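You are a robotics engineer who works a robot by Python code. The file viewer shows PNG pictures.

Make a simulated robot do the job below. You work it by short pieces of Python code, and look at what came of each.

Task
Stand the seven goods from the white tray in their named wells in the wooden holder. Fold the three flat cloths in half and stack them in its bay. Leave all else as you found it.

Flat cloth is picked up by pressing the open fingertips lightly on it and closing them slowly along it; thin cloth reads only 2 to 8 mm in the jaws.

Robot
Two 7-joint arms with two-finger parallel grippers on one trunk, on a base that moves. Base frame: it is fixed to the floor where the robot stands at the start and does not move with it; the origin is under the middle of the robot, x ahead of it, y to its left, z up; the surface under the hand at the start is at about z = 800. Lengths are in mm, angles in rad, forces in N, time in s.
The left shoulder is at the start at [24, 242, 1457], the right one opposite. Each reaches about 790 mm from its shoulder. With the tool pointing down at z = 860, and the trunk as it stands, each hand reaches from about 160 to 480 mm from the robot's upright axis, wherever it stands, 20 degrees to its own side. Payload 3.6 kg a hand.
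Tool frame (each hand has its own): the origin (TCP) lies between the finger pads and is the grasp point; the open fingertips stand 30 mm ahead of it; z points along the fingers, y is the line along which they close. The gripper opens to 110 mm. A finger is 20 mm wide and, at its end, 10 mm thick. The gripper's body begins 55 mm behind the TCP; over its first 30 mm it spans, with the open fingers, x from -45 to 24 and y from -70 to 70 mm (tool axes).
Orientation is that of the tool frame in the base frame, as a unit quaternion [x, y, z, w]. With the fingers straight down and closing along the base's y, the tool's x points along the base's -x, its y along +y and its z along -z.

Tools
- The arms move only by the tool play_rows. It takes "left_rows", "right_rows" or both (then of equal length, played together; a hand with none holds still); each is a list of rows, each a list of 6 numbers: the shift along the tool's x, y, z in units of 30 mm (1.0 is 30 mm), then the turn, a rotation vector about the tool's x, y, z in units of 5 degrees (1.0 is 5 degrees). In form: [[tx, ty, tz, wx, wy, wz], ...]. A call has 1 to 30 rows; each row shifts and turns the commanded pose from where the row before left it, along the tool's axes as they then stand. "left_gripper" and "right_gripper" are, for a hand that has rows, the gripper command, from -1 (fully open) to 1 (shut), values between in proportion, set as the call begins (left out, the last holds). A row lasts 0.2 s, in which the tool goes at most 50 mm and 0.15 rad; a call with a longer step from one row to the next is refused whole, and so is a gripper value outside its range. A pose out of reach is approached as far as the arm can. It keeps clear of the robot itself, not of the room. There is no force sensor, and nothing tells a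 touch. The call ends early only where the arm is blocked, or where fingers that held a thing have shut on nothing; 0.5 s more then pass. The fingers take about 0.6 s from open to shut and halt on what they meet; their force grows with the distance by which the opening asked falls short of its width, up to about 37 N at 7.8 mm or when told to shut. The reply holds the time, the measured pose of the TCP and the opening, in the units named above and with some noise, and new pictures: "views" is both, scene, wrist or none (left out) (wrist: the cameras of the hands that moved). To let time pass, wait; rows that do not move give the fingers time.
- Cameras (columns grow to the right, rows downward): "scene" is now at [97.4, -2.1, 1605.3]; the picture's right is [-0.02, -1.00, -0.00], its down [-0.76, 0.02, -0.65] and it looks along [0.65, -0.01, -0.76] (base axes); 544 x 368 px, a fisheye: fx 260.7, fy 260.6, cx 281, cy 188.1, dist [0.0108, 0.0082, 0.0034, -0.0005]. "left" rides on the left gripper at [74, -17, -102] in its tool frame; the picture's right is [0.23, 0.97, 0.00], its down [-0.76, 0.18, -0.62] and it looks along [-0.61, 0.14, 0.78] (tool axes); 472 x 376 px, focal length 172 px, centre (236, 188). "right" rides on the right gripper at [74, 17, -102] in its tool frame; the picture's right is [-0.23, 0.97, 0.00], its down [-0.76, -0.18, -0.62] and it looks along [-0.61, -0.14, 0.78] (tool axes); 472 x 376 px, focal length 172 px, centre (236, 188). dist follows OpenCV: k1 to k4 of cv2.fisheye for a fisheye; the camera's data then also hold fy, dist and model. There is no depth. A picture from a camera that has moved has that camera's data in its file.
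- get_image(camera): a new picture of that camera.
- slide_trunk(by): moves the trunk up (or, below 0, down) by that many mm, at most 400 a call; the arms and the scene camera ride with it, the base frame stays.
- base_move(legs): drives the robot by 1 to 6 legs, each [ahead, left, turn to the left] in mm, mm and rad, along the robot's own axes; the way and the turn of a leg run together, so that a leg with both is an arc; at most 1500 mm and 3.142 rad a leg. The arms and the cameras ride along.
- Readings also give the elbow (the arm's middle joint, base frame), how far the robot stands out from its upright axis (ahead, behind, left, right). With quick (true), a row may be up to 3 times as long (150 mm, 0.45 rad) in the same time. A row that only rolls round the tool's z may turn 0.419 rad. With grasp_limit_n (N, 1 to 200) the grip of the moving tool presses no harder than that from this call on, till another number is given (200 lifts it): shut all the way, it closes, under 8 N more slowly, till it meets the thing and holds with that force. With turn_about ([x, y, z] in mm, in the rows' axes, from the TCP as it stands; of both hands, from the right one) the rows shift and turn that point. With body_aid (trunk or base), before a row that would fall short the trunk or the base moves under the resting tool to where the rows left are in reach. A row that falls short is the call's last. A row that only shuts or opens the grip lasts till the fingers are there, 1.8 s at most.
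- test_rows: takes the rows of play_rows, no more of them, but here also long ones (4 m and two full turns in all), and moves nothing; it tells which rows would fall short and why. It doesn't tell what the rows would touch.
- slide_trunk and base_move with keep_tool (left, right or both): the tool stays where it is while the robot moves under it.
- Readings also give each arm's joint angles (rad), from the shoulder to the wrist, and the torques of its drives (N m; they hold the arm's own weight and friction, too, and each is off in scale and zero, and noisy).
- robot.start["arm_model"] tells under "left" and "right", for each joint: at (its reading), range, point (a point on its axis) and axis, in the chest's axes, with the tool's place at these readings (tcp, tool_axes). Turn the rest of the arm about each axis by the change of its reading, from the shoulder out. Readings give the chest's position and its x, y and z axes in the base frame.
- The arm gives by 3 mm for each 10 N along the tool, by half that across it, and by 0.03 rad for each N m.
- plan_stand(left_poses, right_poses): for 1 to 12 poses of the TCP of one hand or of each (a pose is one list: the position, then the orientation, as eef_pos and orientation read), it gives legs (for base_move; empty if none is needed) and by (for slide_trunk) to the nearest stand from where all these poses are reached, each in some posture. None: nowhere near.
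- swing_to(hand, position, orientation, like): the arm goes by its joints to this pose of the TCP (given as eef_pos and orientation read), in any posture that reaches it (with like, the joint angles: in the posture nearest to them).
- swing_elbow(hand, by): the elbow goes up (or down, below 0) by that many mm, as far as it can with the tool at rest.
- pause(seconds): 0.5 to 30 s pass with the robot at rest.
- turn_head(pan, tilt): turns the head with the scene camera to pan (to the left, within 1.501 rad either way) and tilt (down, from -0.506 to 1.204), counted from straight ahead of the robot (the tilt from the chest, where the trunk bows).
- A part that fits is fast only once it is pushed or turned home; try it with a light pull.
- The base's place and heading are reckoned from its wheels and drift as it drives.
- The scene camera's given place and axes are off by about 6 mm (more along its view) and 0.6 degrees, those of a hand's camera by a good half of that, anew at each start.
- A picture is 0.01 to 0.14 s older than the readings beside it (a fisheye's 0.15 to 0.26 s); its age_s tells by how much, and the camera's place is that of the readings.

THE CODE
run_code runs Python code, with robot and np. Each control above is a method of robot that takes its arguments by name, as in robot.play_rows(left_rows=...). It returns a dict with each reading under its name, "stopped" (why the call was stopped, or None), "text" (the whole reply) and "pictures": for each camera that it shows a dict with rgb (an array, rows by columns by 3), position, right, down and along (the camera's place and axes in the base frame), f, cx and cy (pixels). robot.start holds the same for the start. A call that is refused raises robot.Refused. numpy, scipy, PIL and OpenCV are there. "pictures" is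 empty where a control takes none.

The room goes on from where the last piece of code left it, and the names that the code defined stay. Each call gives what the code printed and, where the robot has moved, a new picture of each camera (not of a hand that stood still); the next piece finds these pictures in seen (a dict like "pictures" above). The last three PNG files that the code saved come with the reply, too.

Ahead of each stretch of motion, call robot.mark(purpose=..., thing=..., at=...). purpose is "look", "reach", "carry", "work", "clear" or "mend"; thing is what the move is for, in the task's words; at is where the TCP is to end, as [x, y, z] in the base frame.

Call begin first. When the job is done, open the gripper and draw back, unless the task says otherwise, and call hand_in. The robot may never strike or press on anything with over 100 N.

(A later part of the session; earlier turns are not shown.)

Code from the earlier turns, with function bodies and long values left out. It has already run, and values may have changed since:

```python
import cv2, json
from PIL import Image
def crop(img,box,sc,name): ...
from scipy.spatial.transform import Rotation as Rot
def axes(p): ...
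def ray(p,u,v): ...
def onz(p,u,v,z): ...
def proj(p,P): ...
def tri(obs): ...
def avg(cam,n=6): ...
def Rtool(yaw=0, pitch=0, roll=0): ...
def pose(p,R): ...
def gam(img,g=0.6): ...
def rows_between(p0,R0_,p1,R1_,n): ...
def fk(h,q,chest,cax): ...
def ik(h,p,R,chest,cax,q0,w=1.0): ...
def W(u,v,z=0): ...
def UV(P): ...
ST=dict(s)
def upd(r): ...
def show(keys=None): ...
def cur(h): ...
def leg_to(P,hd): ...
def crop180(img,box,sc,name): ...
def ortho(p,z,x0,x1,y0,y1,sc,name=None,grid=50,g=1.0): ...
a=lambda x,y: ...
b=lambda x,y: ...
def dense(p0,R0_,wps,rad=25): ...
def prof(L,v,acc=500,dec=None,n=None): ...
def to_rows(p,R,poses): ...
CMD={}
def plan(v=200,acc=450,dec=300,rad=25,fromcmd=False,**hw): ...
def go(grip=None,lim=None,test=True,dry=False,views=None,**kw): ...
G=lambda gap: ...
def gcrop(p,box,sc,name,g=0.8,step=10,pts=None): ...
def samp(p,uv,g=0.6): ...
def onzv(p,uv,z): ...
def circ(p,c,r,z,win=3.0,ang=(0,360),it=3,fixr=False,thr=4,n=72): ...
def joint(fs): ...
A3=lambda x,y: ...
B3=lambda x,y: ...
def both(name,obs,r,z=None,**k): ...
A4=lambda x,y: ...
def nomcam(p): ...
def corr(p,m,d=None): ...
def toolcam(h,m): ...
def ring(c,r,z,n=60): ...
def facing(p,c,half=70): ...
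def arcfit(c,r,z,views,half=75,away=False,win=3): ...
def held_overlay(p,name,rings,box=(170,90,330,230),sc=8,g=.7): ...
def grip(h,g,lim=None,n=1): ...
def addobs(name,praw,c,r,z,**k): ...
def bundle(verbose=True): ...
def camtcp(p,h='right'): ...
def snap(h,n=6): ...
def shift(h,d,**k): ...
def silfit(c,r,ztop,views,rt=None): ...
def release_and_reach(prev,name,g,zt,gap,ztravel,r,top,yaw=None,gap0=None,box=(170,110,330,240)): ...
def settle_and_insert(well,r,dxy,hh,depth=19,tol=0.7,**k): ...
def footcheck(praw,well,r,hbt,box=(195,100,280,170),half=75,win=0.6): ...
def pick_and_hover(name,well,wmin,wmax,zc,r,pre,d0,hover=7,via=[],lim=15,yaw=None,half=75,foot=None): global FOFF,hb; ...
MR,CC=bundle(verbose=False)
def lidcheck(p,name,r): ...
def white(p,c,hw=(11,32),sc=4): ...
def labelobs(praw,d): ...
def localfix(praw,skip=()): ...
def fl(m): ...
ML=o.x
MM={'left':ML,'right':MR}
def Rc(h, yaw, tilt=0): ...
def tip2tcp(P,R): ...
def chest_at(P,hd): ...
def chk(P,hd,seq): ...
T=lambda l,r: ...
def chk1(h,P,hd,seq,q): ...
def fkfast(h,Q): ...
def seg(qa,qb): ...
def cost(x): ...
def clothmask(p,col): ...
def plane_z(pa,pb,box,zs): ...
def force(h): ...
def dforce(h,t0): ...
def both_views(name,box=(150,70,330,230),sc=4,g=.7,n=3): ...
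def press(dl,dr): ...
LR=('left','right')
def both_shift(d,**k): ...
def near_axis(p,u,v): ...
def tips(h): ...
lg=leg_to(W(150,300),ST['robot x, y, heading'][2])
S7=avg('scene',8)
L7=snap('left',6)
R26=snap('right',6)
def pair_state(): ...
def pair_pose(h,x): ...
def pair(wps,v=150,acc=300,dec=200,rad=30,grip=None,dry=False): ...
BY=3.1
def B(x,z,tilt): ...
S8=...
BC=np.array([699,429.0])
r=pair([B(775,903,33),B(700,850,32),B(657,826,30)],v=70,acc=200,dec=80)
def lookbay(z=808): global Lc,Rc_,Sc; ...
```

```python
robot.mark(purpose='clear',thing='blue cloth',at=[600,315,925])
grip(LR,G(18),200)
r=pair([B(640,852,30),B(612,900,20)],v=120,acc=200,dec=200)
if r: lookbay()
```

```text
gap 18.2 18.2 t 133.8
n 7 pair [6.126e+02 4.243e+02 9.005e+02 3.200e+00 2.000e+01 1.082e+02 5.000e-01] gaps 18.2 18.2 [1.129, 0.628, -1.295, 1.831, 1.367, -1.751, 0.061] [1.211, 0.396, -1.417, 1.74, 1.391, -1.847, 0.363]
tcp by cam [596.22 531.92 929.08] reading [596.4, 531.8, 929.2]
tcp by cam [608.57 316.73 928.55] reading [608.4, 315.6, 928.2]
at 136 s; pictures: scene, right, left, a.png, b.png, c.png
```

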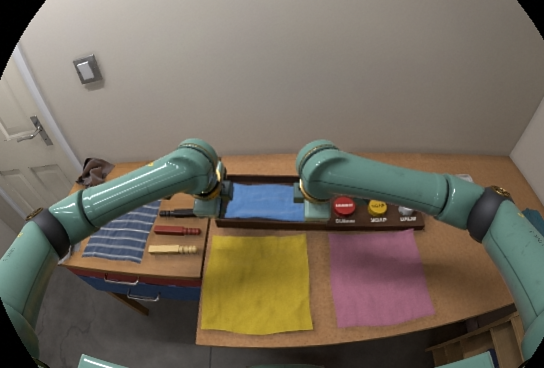

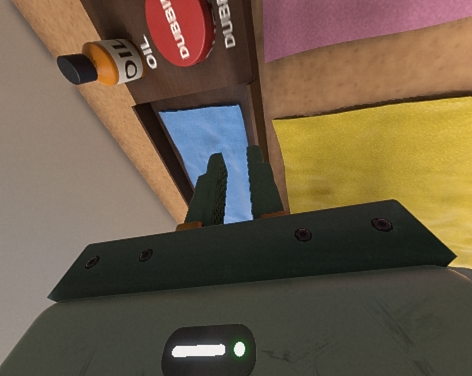

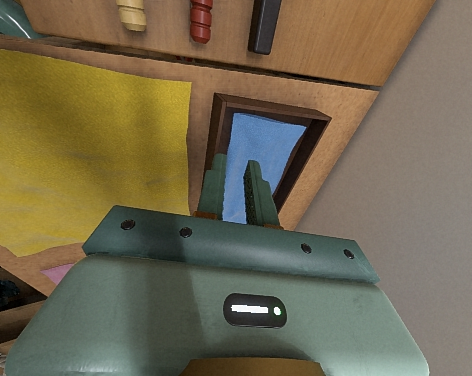

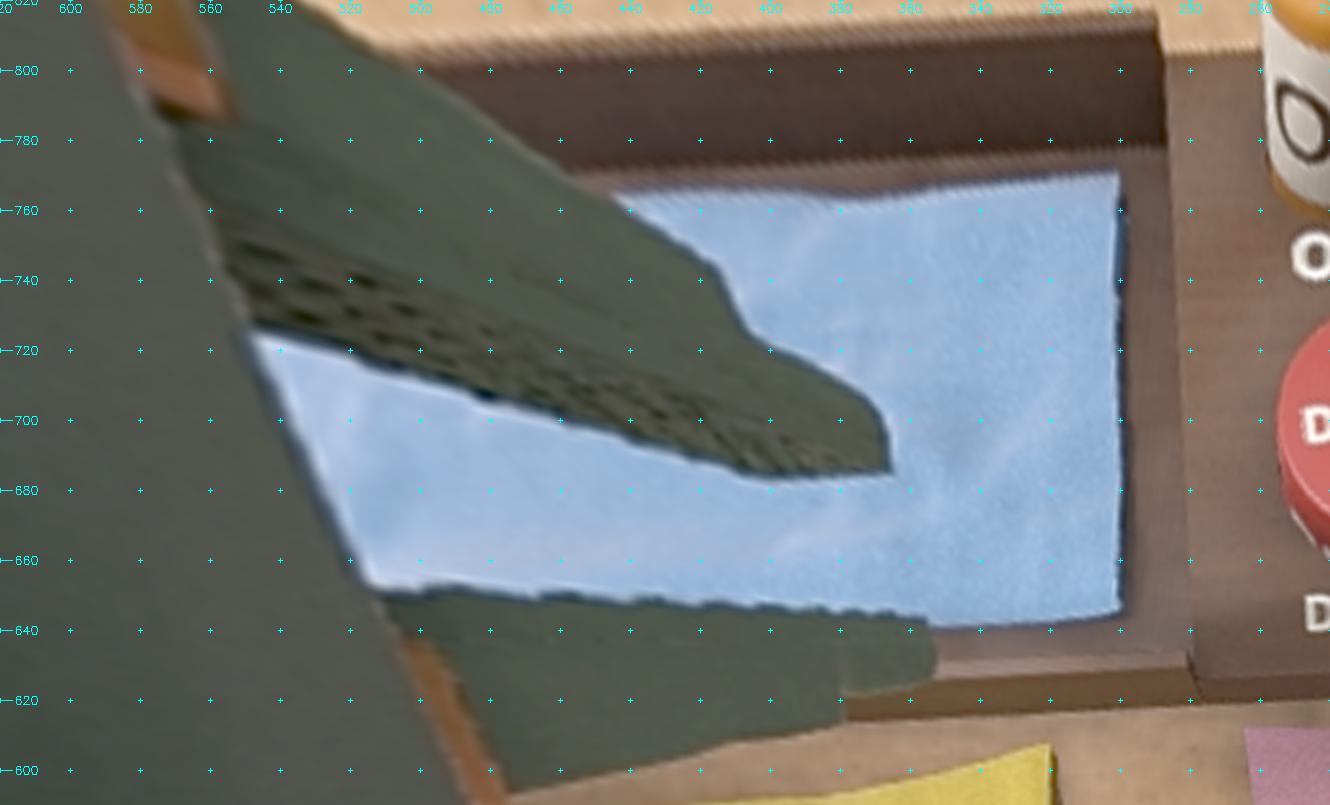

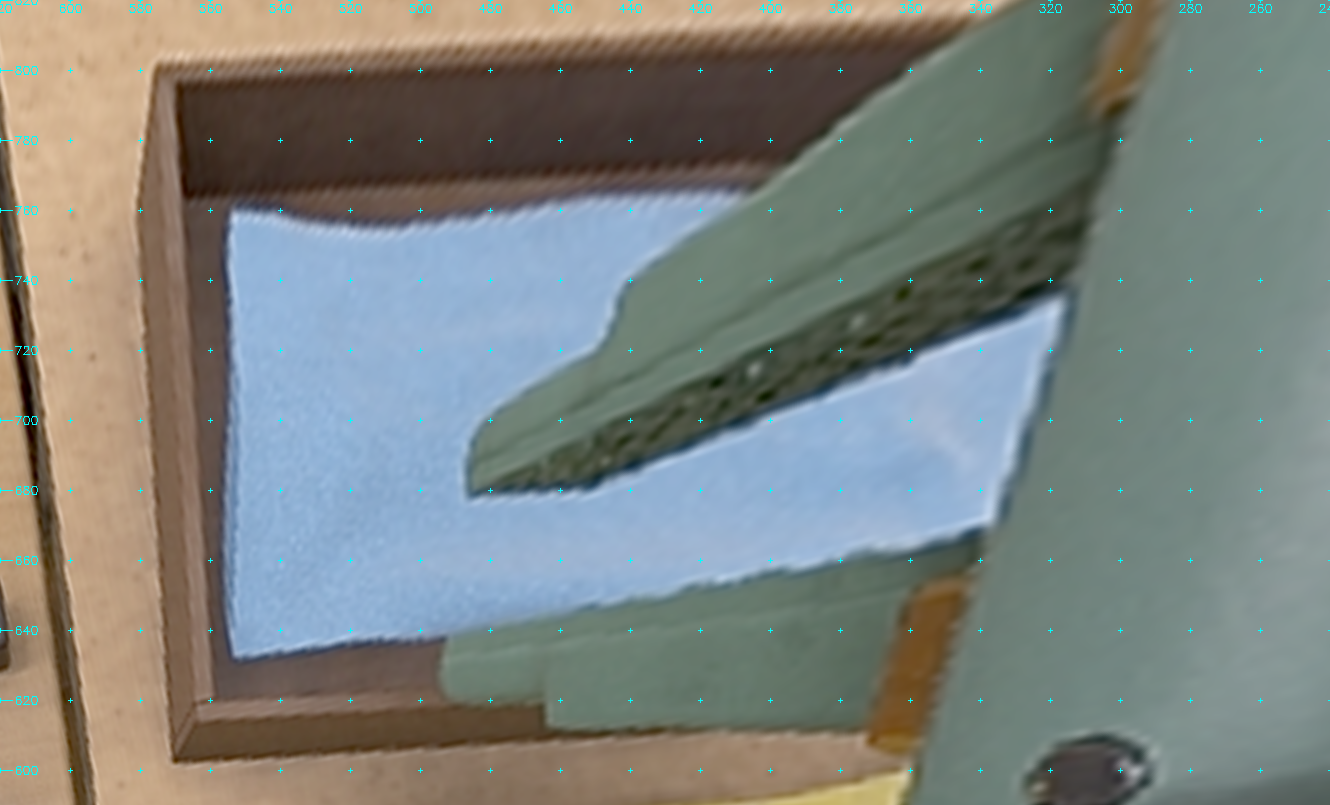

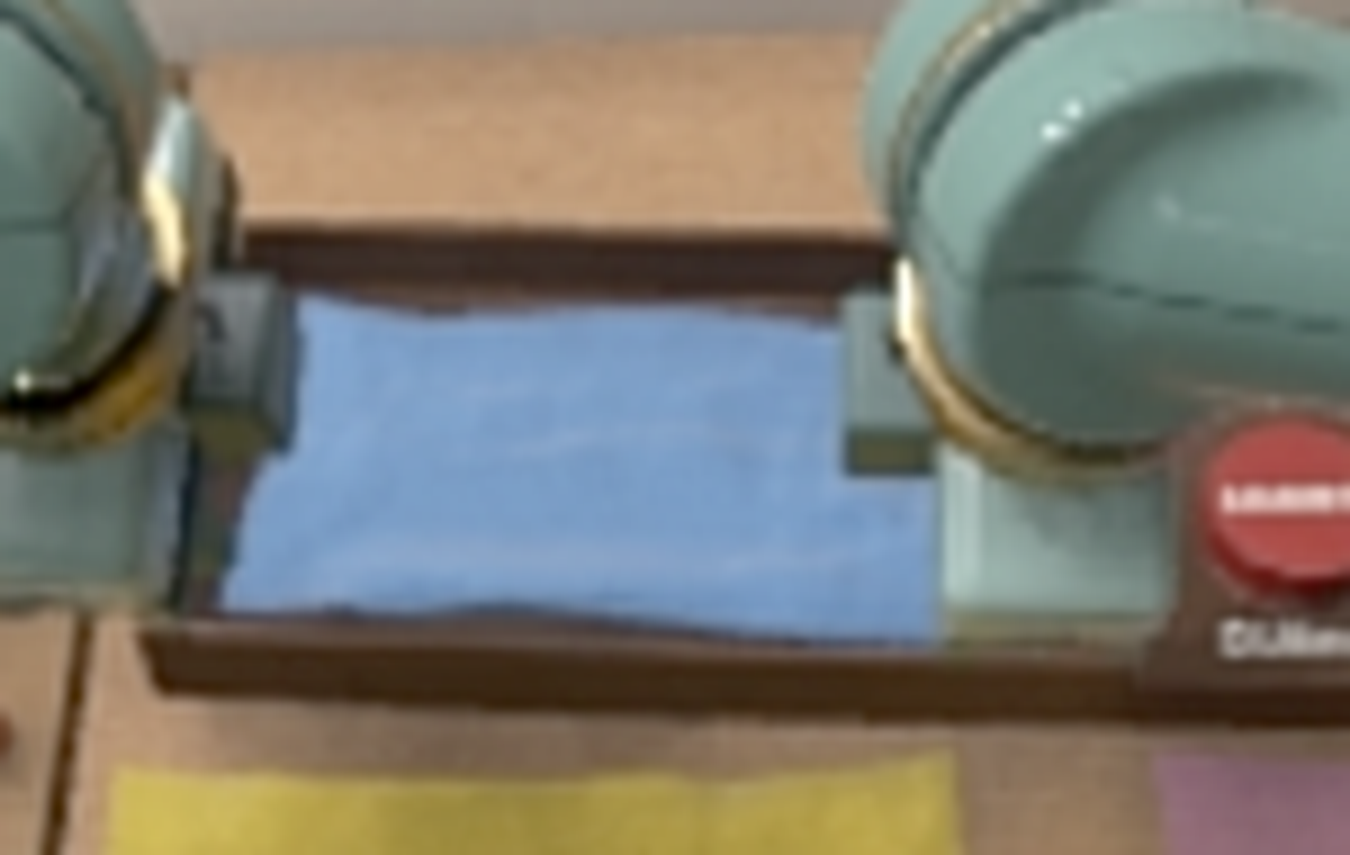

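```python
def corners(p,col,z=800):
    m=clothmask(p,col);cs=max(cv2.findContours(m.astype(np.uint8),cv2.RETR_EXTERNAL,cv2.CHAIN_APPROX_NONE)[0],key=len)[:,0,:]+.5
    P=np.array([onz(p,u,v,z) for u,v in cs]);a=np.radians(6);u=P[:,0]*np.cos(a)+P[:,1]*np.sin(a);v=-P[:,0]*np.sin(a)+P[:,1]*np.cos(a)
    return {k:np.round(P[np.argmax(su*u+sv*v),:2],1) for k,su,sv in(('farL',1,1),('farR',1,-1),('nearL',-1,1),('nearR',-1,-1))}
print('scene yellow',corners(S8,'yellow'),'\nscene pink',corners(S8,'pink'))
print('L7 yellow',corners(corr(L7,ML),'yellow'),'\nR26 pink',corners(corr(R26,MR),'pink'),'\nLc yellow',corners(corr(Lc,ML),'yellow'))
robot.mark(purpose='reach',thing='yellow cloth',at=[483,331,900])
r=pair([[470,437,868,6.5,0]],v=200,acc=400,dec=300,grip=G(44))
def lookcloth(col,yl,yr,x0):
    global Lc,Rc_
    Lc=snap('left',6);Rc_=snap('right',6)
    print('R',corners(corr(Rc_,MR),col,799));print('L',corners(corr(Lc,ML),col,799))
    A=ortho(corr(Lc,ML),799,x0,x0+320,yl-70,yl+50,3.5,grid=20);B_=ortho(corr(Rc_,MR),799,x0,x0+320,yr-50,yr+70,3.5,grid=20)
    Image.fromarray(np.hstack([A,B_])).save('a.png')
if r: lookcloth('yellow',560,310,310)
```

```text
scene yellow {'farL': array([577.2, 557.1]), 'farR': array([607.1, 321. ]), 'nearL': array([335.6, 533.2]), 'nearR': array([365.9, 289.1])} 
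scene pink {'farL': array([612.6, 254.8]), 'farR': array([649.7,  11.1]), 'nearL': array([373.2, 229.1]), 'nearR': array([399. , -10.8])}
L7 yellow {'farL': array([581.2, 485.1]), 'farR': array([605.7, 330.6]), 'nearL': array([336.5, 403.4]), 'nearR': array([356.8, 297.6])} 
R26 pink {'farL': array([610.3, 261.3]), 'farR': array([638.1,  19.4]), 'nearL': array([366. , 243.3]), 'nearR': array([387.9,  13.6])} 
Lc yellow {'farL': array([576.3, 572.5]), 'farR': array([598.4, 354.8]), 'nearL': array([432.5, 562.3]), 'nearR': array([353.2, 289.2])}
n 7 pair [4.701e+02 4.365e+02 8.678e+02 6.500e+00 2.000e-01 1.077e+02 5.000e-01] gaps 44.5 44.5 [1.079, 0.791, -1.401, 2.1, 1.682, -1.883, 0.325] [1.176, 0.361, -1.518, 1.876, 1.723, -1.944, 0.55]
tcp by cam [457.54 543.81 898.32] reading [457.8, 543.5, 898.3]
tcp by cam [482.74 331.03 897.02] reading [482.4, 329.7, 897.2]
R {'farL': array([558.5, 493.5]), 'farR': array([605.5, 322.7]), 'nearL': array([334.3, 469.5]), 'nearR': array([355.9, 299.1])}
L {'farL': array([576.7, 571.7]), 'farR': array([564.4, 403.1]), 'nearL': array([325. , 541.6]), 'nearR': array([341.4, 370.3])}
at 138 s; pictures: scene, right, left, a.png
```

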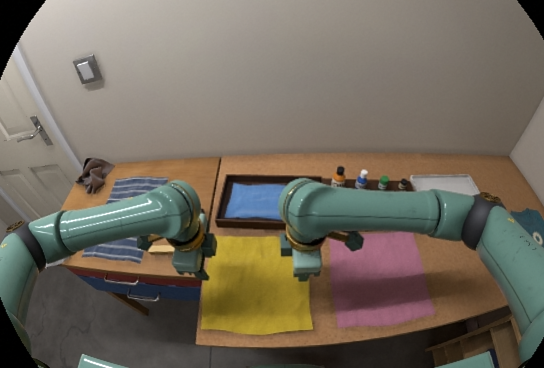

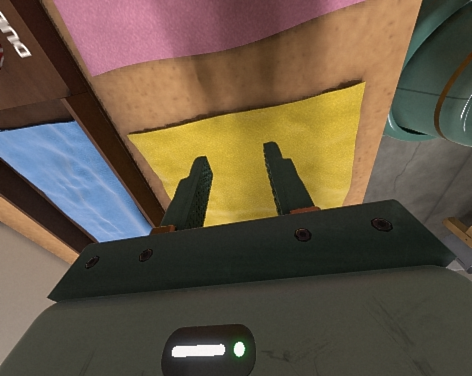

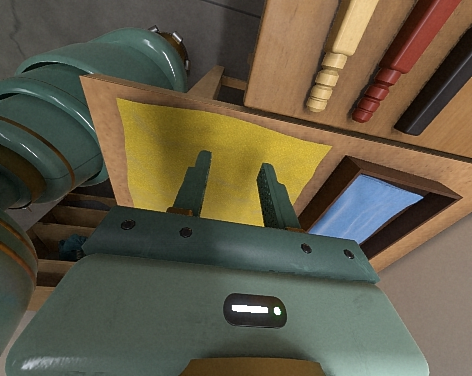

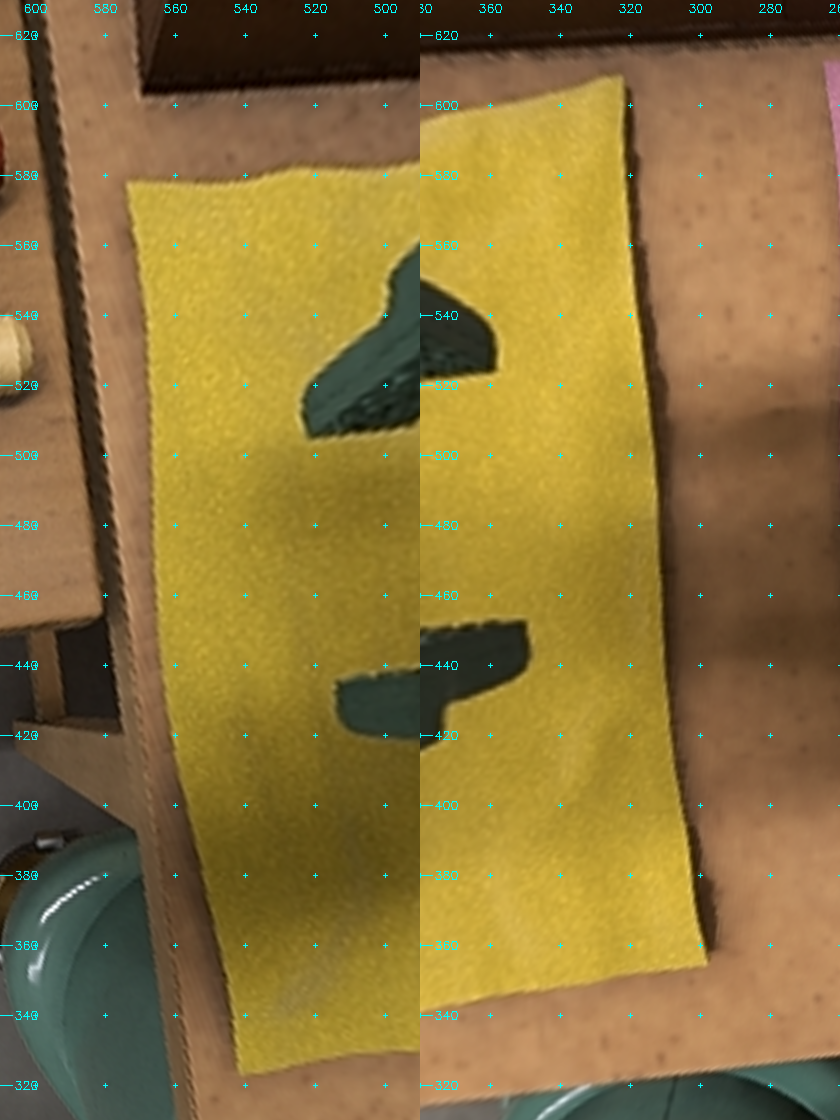

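```python
def pressdown(name,PL,PR,zl=826.5,zr=826.5):
    d=np.array(PL)-PR;yaw=np.degrees(np.arctan2(-d[0],d[1]))
    robot.mark(purpose='work',thing=name+': press and pinch its midline',at=[float(PR[0]),float(PR[1]),zr])
    r=go(right=[((*PR,855),Rc('right',yaw)),((*PR,zr),None)],left=[((*PL,855),Rc('left',yaw)),((*PL,zl),None)],v=110,dec=70)
    ps=both_views('a.png');return r
r=pressdown('yellow cloth',(452.2,544.6),(479.0,331.0))
```

```text
right n 8 pos [479.  329.7 828.8] err [ 0.  -1.3  2.3] rot [ 0.2  0.  -0.1] gap 44.5 q [1.028, 0.342, -1.538, 1.747, 1.506, -1.808, 0.393] elb [441.0, 45.0, 1057.0]
left n 8 pos [452.5 543.9 829.4] err [ 0.3 -0.7  2.9] rot [-0.   0.5  0.1] gap 44.5 q [0.93, 0.75, -1.421, 1.963, 1.475, -1.738, 0.201] elb [307.9, 788.3, 1073.9]
at 140 s; pictures: scene, right, left, a.png
```

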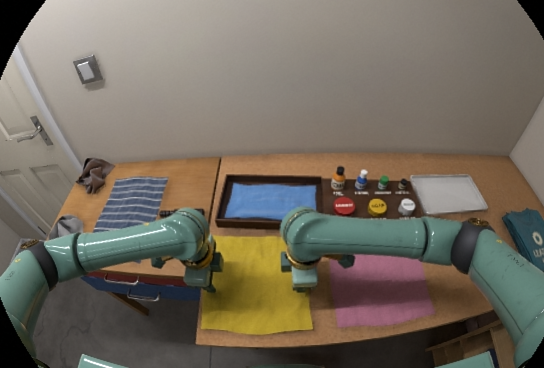

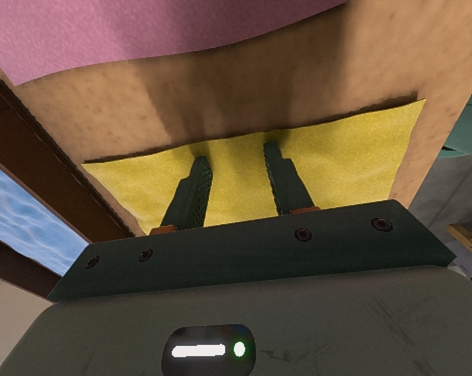

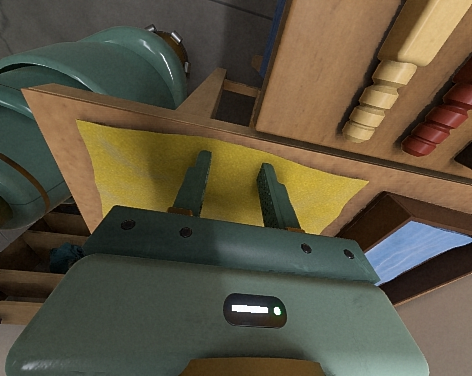

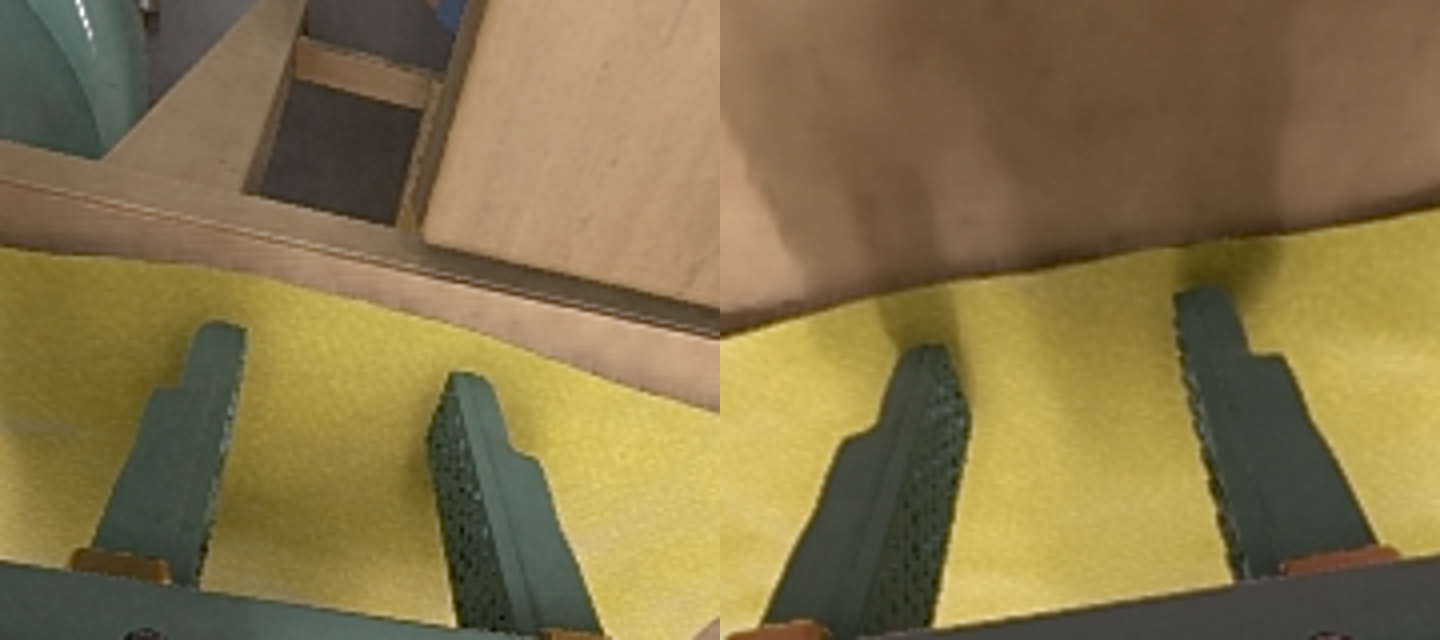

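```python
def pinch(col):
    grip(LR,G(32),20);grip(LR,G(20));grip(LR,1,25)
    ps=both_views('b.png');out={}
    for h,p in zip(LR,ps):
        c=corners2(corr(p,MM[h]),col,h);t=tips(h)
        print(h,np.round(t,1),c,'free far/near',[round(float((x-t[:2])@[np.cos(.11),np.sin(.11)]),1) for x in c])
def corners2(p,col,h,z=799):
    hsv=cv2.cvtColor(cv2.GaussianBlur(p['rgb'],(0,0),.6),cv2.COLOR_RGB2HSV).astype(int);H,S_,V_=hsv[...,0],hsv[...,1],hsv[...,2]
    m=((H>155)&(H<177)&(S_>50)&(V_>50)) if col=='pink' else ((H>21)&(H<33)&(S_>140)&(V_>60))
    m[205:]=False;m=cv2.morphologyEx(m.astype(np.uint8),cv2.MORPH_OPEN,np.ones((2,2),np.uint8));vv,uu=np.nonzero(m);P=onzv(p,np.c_[uu,vv]+.5,z);t=tips(h)
    u=(P-t)@[np.cos(.11),np.sin(.11),0];v=(P-t)@[-np.sin(.11),np.cos(.11),0]*(1 if h=='left' else -1);ok=(v<40)&(v>-40)&(abs(u)<150)
    return [np.round(P[ok][np.argmax(su*u[ok]+v[ok]),:2],1) for su in(1,-1)]
pinch('yellow')
```

```text
gap 31.5 31.9 t 141.4
gap 19.4 19.8 t 142.4
gap 2.3 2.3 t 143.8
left [451.5 544.  799.6] [array([558.7, 568.1]), array([351. , 546.7])] free far/near [109.2, -99.6]
right [478.2 329.9 798.2] [array([593.3, 323.9]), array([370.5, 306. ])] free far/near [113.7, -109.7]
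at 144 s; pictures: scene, right, left, b.png
```

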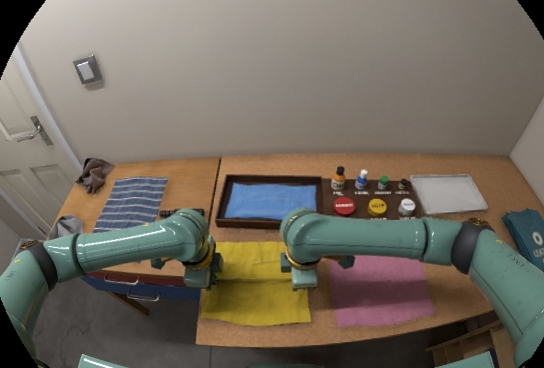

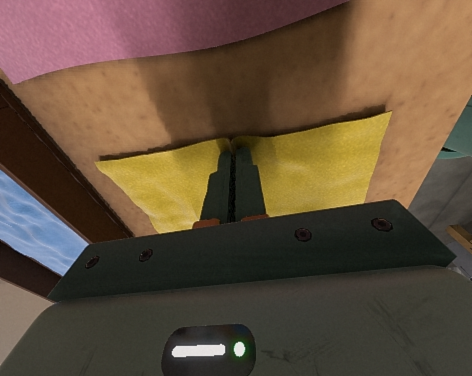

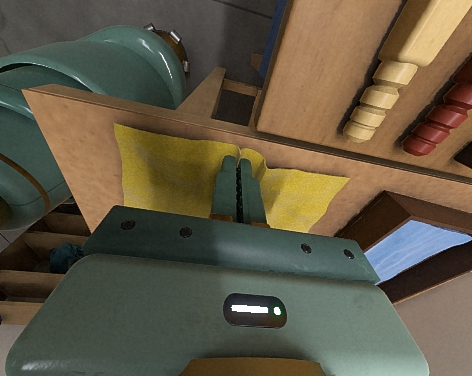

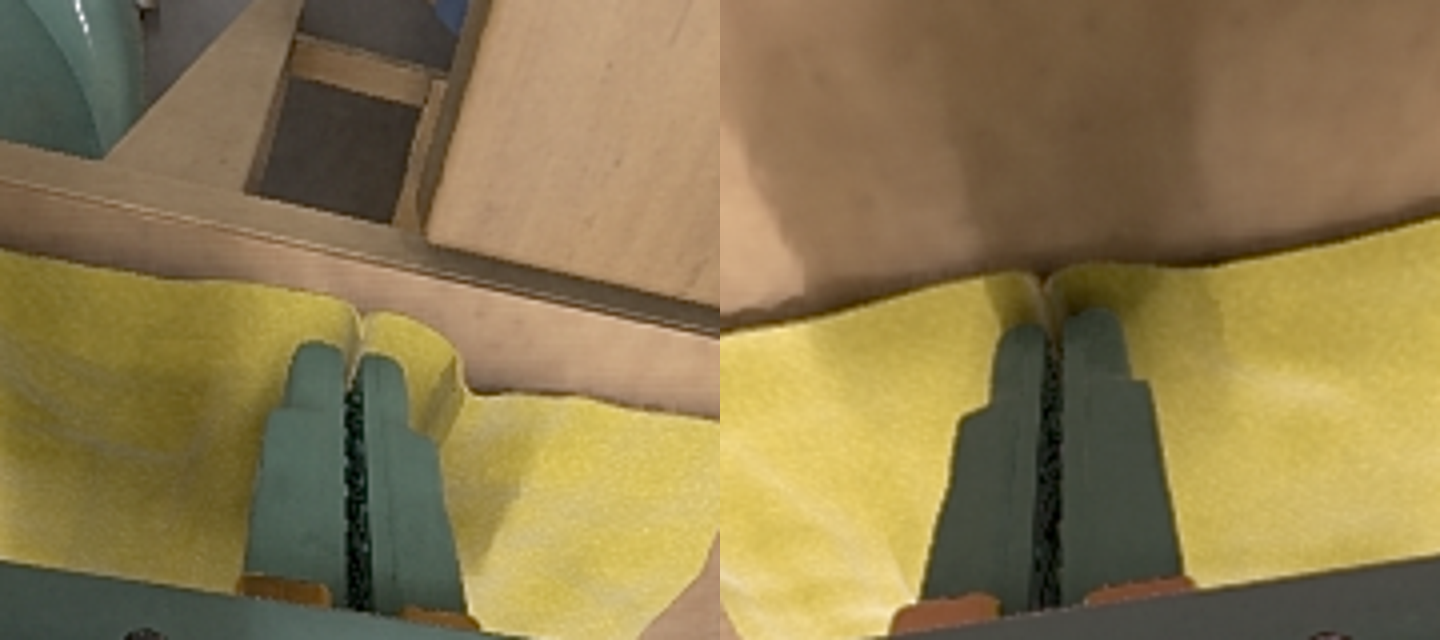

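```python
Lc=snap('left',8);Sc=avg('scene',6)
gcrop(Lc,(100,110,360,230),6,'a.png',g=1.0)
ortho(corr(Lc,ML),799,320,600,470,600,4,'b.png',grid=20)
crop(Sc['rgb'],(185,225,335,340),9,'c.png')
```

```text
tcp by cam [451.18 544.18 829.61] reading [451.5, 544.0, 829.6]
at 144 s; pictures: a.png, b.png, c.png
```

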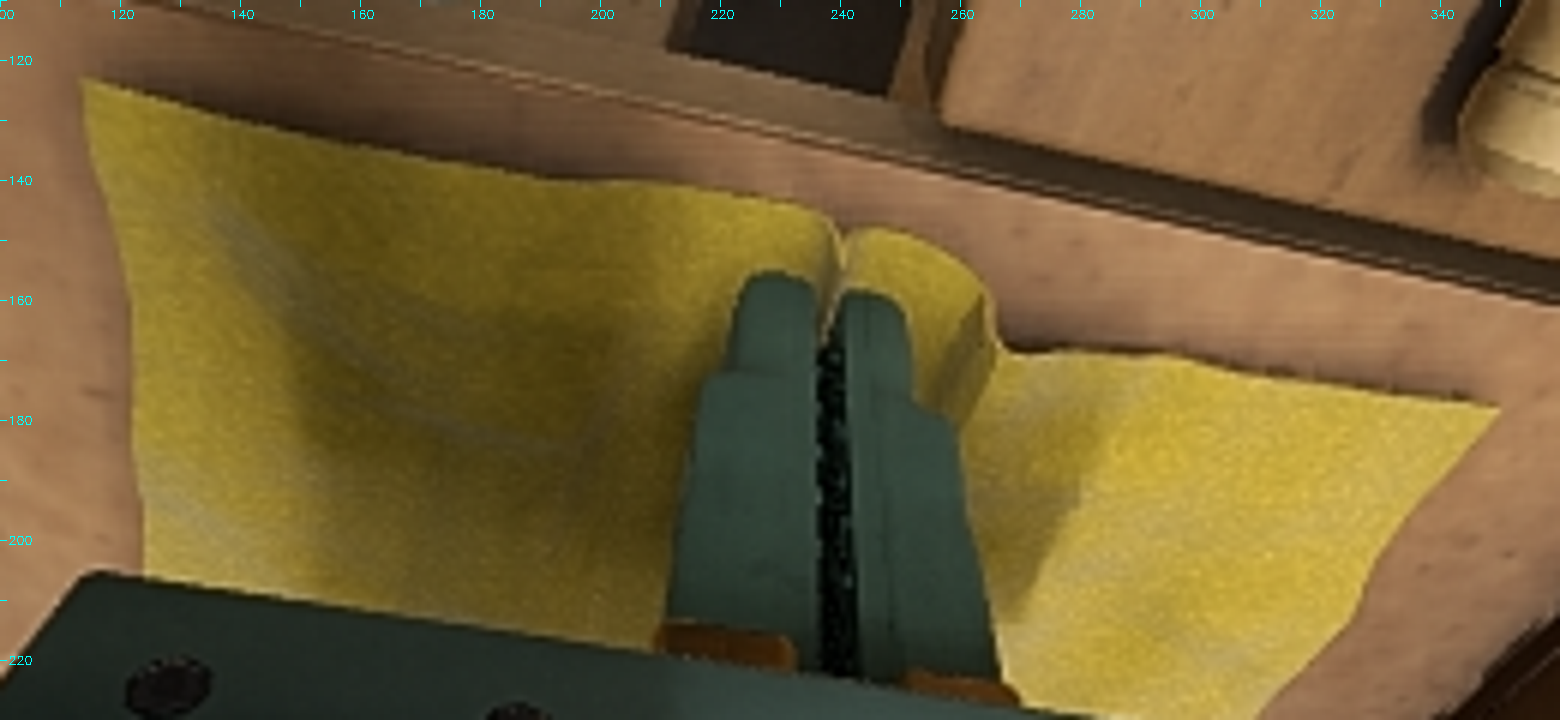

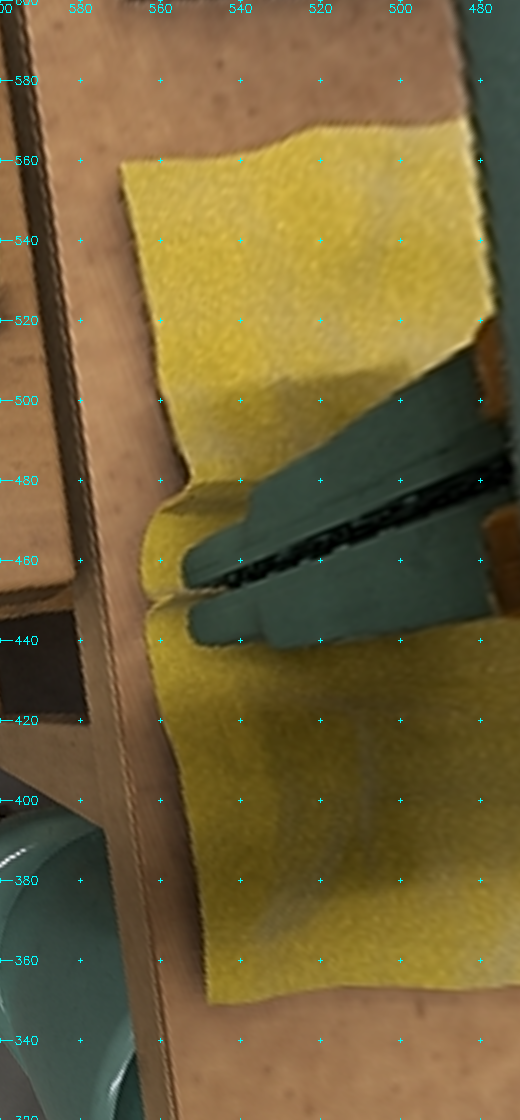

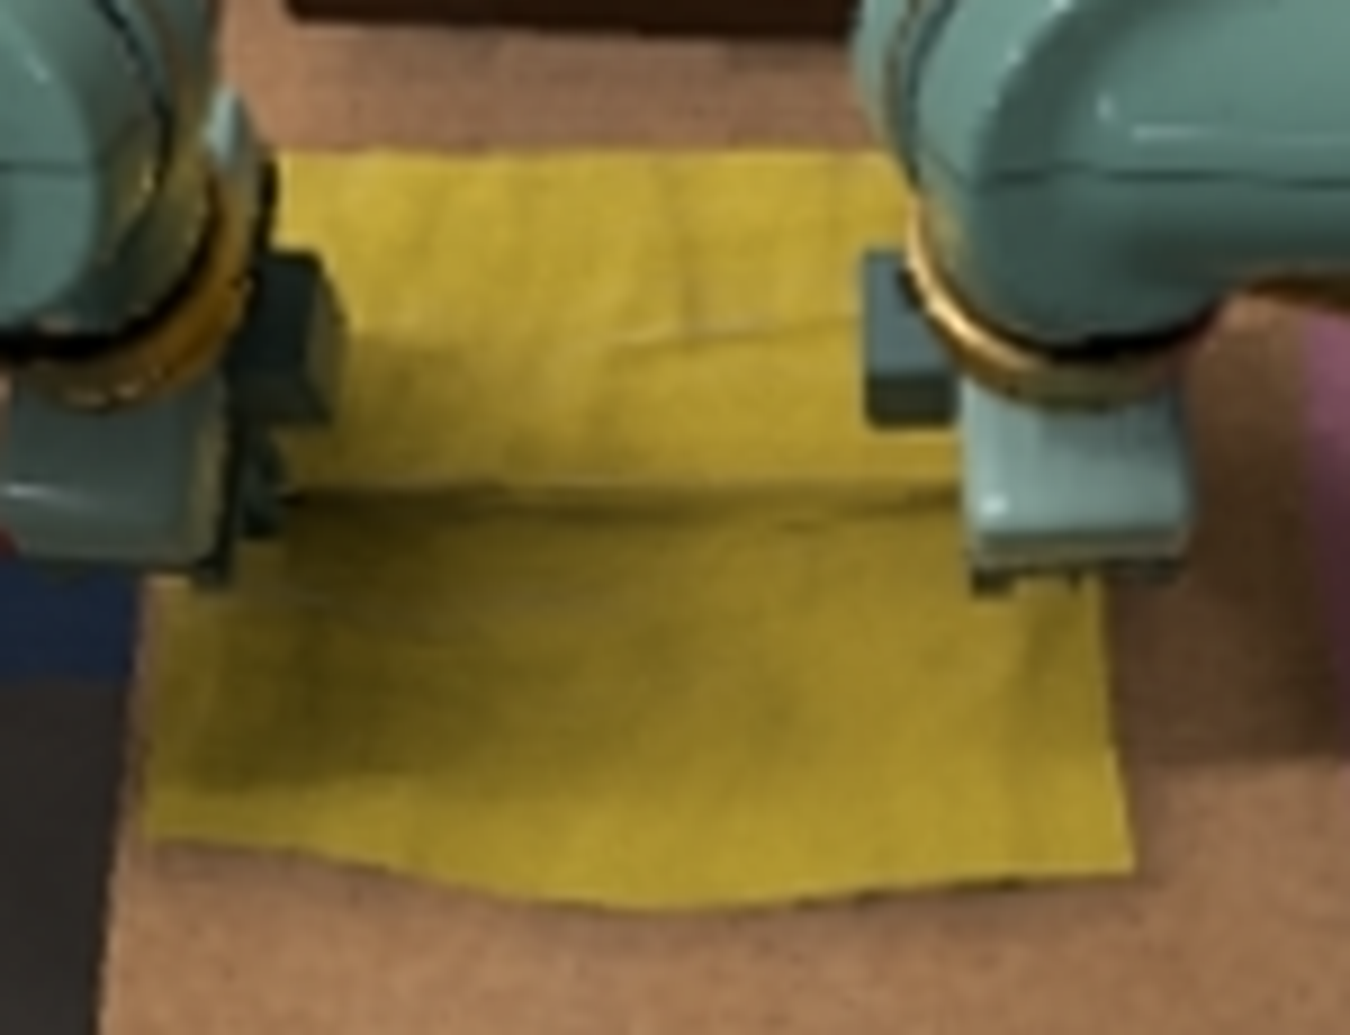

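```python
print(np.round(np.degrees(Rot.from_matrix(cur('left')[1]@CMD['left'][1].T).as_rotvec()),2),np.round(np.degrees(Rot.from_matrix(cur('right')[1]@CMD['right'][1].T).as_rotvec()),2))
robot.mark(purpose='mend',thing='yellow cloth: smooth the uneven left pinch',at=[452,544,829])
grip('left',G(22),20);grip('left',G(42));grip('left',G(60))
Lc=snap('left',8)
gcrop(Lc,(60,100,390,230),4,'a.png',g=1.0)
ortho(corr(Lc,ML),799,300,620,470,600,3.5,'b.png',grid=20)
print(corners2(corr(Lc,ML),'yellow','left'),np.round(np.degrees(Rot.from_matrix(cur('left')[1]@CMD['left'][1].T).as_rotvec()),2))
```

```text
[-0.16  0.1  -0.08] [ 0.09 -0.08  0.07]
gap 22.0 2.3 t 144.4
gap 41.4 2.3 t 145.0
gap 59.7 2.3 t 145.6
tcp by cam [451.39 543.84 829.59] reading [451.6, 543.5, 829.5]
[array([562.3, 568. ]), array([338.5, 536.1])] [ 0.36  0.29 -0.2 ]
at 146 s; pictures: scene, left, a.png, b.png
```

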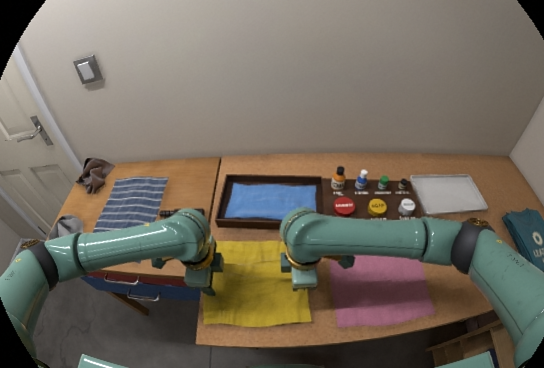

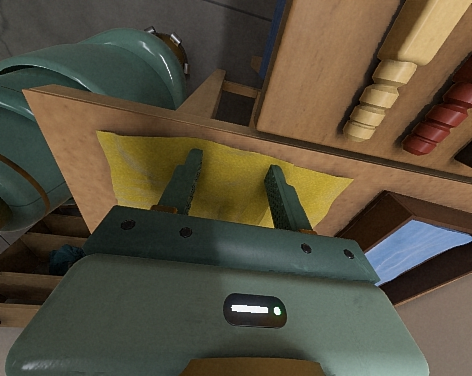

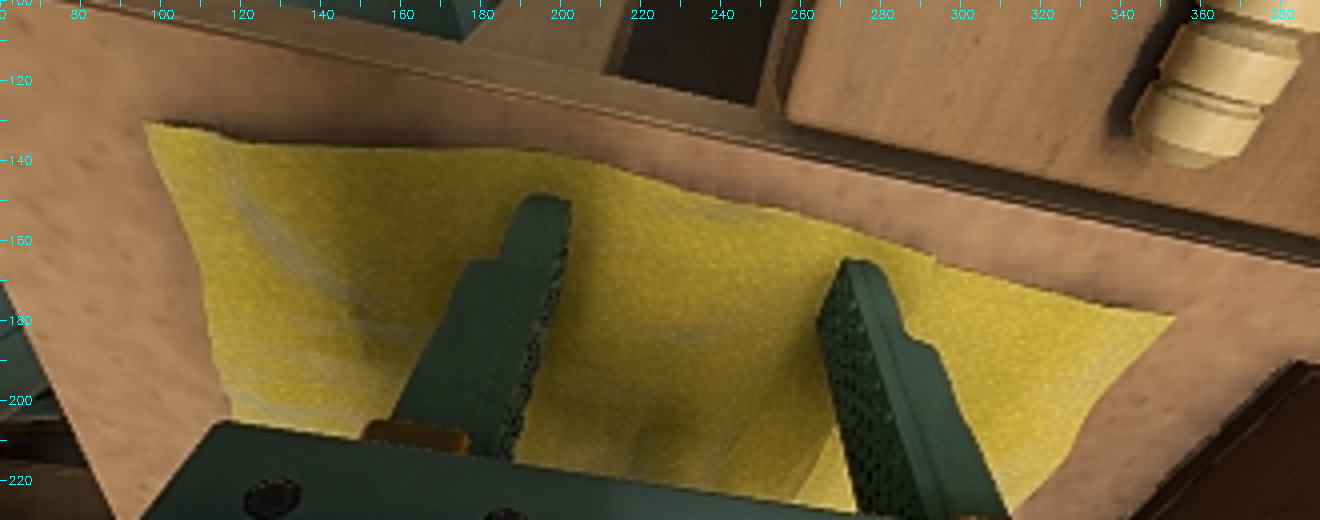

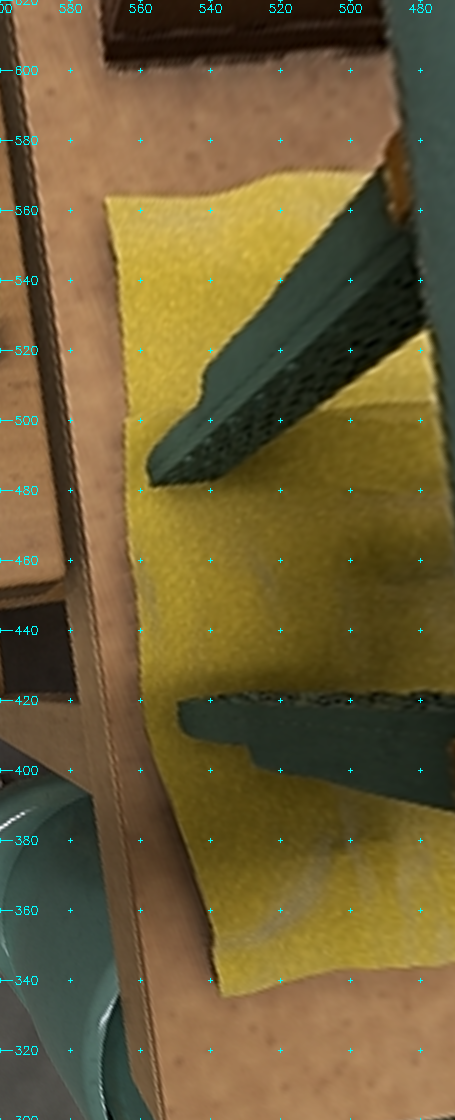

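```python
Sc=avg('scene',6);crop(Sc['rgb'],(185,225,335,340),9,'c.png')
robot.mark(purpose='mend',thing='yellow cloth: pinch the left end on the midline',at=[461.5,542,827])
Rl=CMD['left'][1];CMD['left']=(CMD['left'][0],Rl)
r=go(left=[((455,543.5,840),Rl)],fromcmd=True,v=60,acc=200,dec=200)
r=go(left=[((461.5,542.5,838),Rl),((461.5,542.5,826.8),Rl)],fromcmd=True,v=50,acc=200,dec=80,rad=4,grip=G(44))
Lc=snap('left',8)
gcrop(Lc,(60,100,390,230),4,'a.png',g=1.0)
ortho(corr(Lc,ML),799,300,620,470,600,3.5,'b.png',grid=20)
print(corners2(corr(Lc,ML),'yellow','left'))
```

```text
left n 3 pos [455.3 543.3 840.2] err [ 0.3 -0.2  0.2] rot [ 0.5  0.2 -0.2] gap 60.4 q [0.958, 0.75, -1.422, 1.983, 1.506, -1.77, 0.227] elb [312.0, 788.0, 1079.0]
left n 4 pos [462.7 542.4 829.6] err [ 1.2 -0.1  2.8] rot [ 0.5 -0.1 -0.2] gap 42.2 q [0.942, 0.73, -1.419, 1.934, 1.475, -1.742, 0.192] elb [314.0, 783.1, 1074.2]
tcp by cam [462.47 542.67 829.74] reading [462.7, 542.4, 829.6]
[array([562.3, 568.2]), array([338.2, 539.4])]
at 148 s; pictures: scene, left, c.png, a.png, b.png
```

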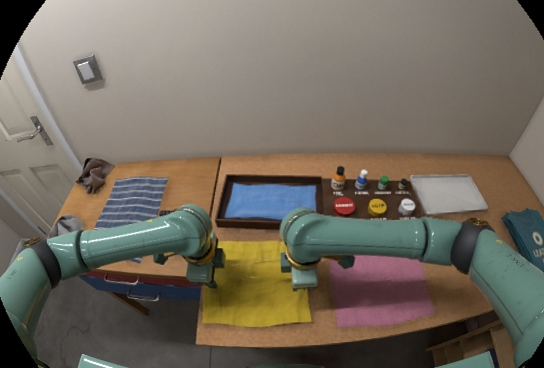

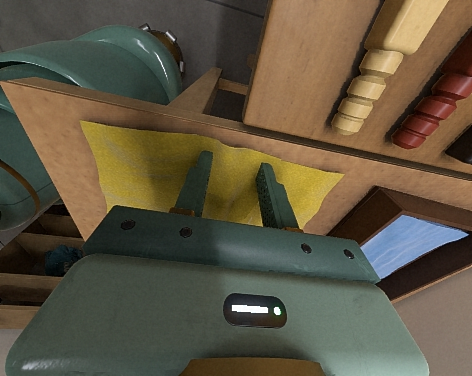

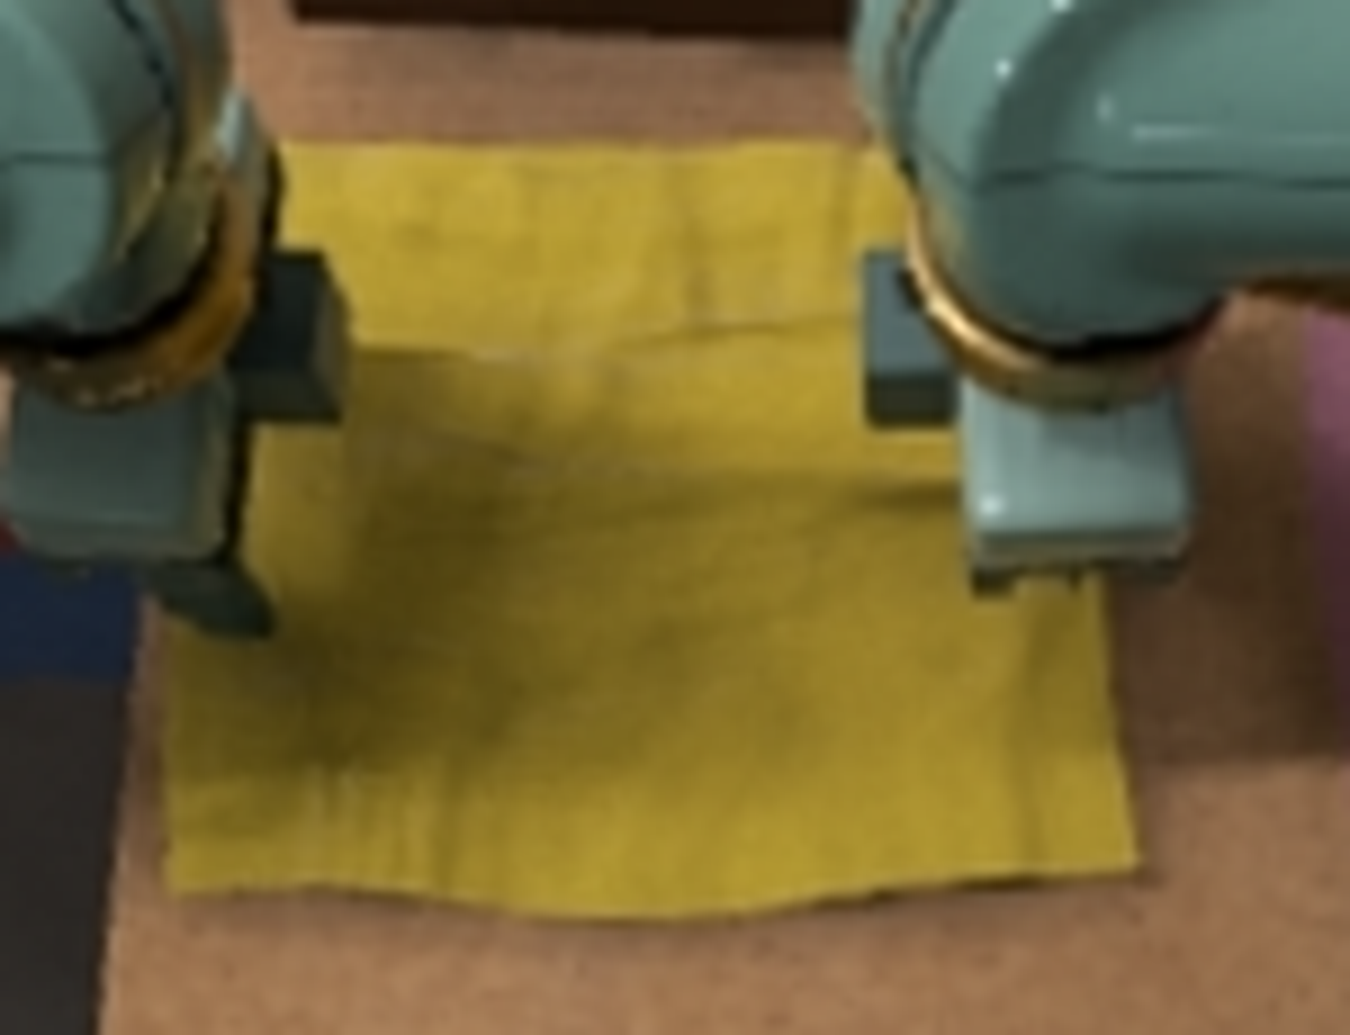

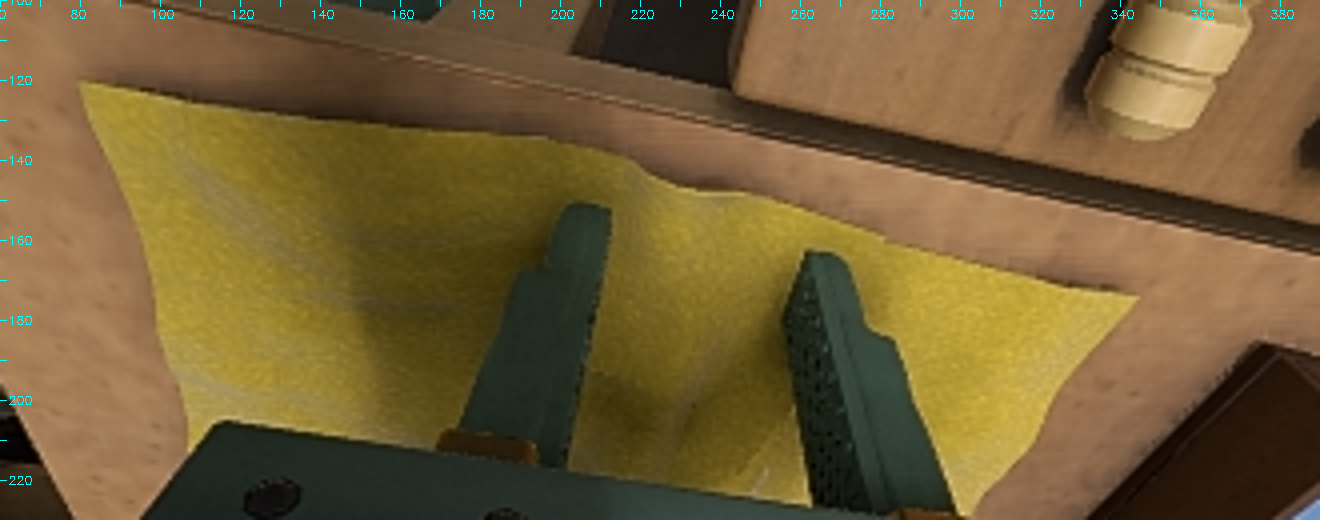

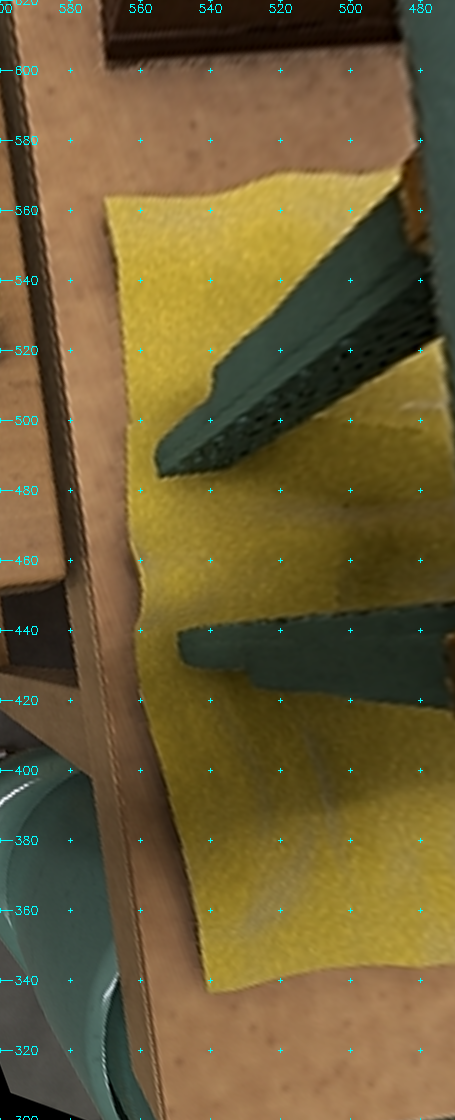

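```python
ims=[]
for g_ in (31,20):
    grip('left',G(g_),20);p=avg('left',4);ims.append(np.array(Image.fromarray(p['rgb']).crop((70,110,370,220)).resize((1350,495),Image.BICUBIC)));print(corners2(corr(p,ML),'yellow','left'),tips('left'))
Image.fromarray(np.vstack(ims)).save('a.png')
```

```text
gap 30.4 2.3 t 149.1
[array([558.6, 568.9]), array([345. , 544.6])] [463.73808928 542.77014669 799.70216117]
gap 18.6 2.3 t 149.9
[array([551.7, 570. ]), array([351.7, 547.4])] [464.00375451 542.64041892 799.80102057]
at 150 s; pictures: scene, left, a.png
```

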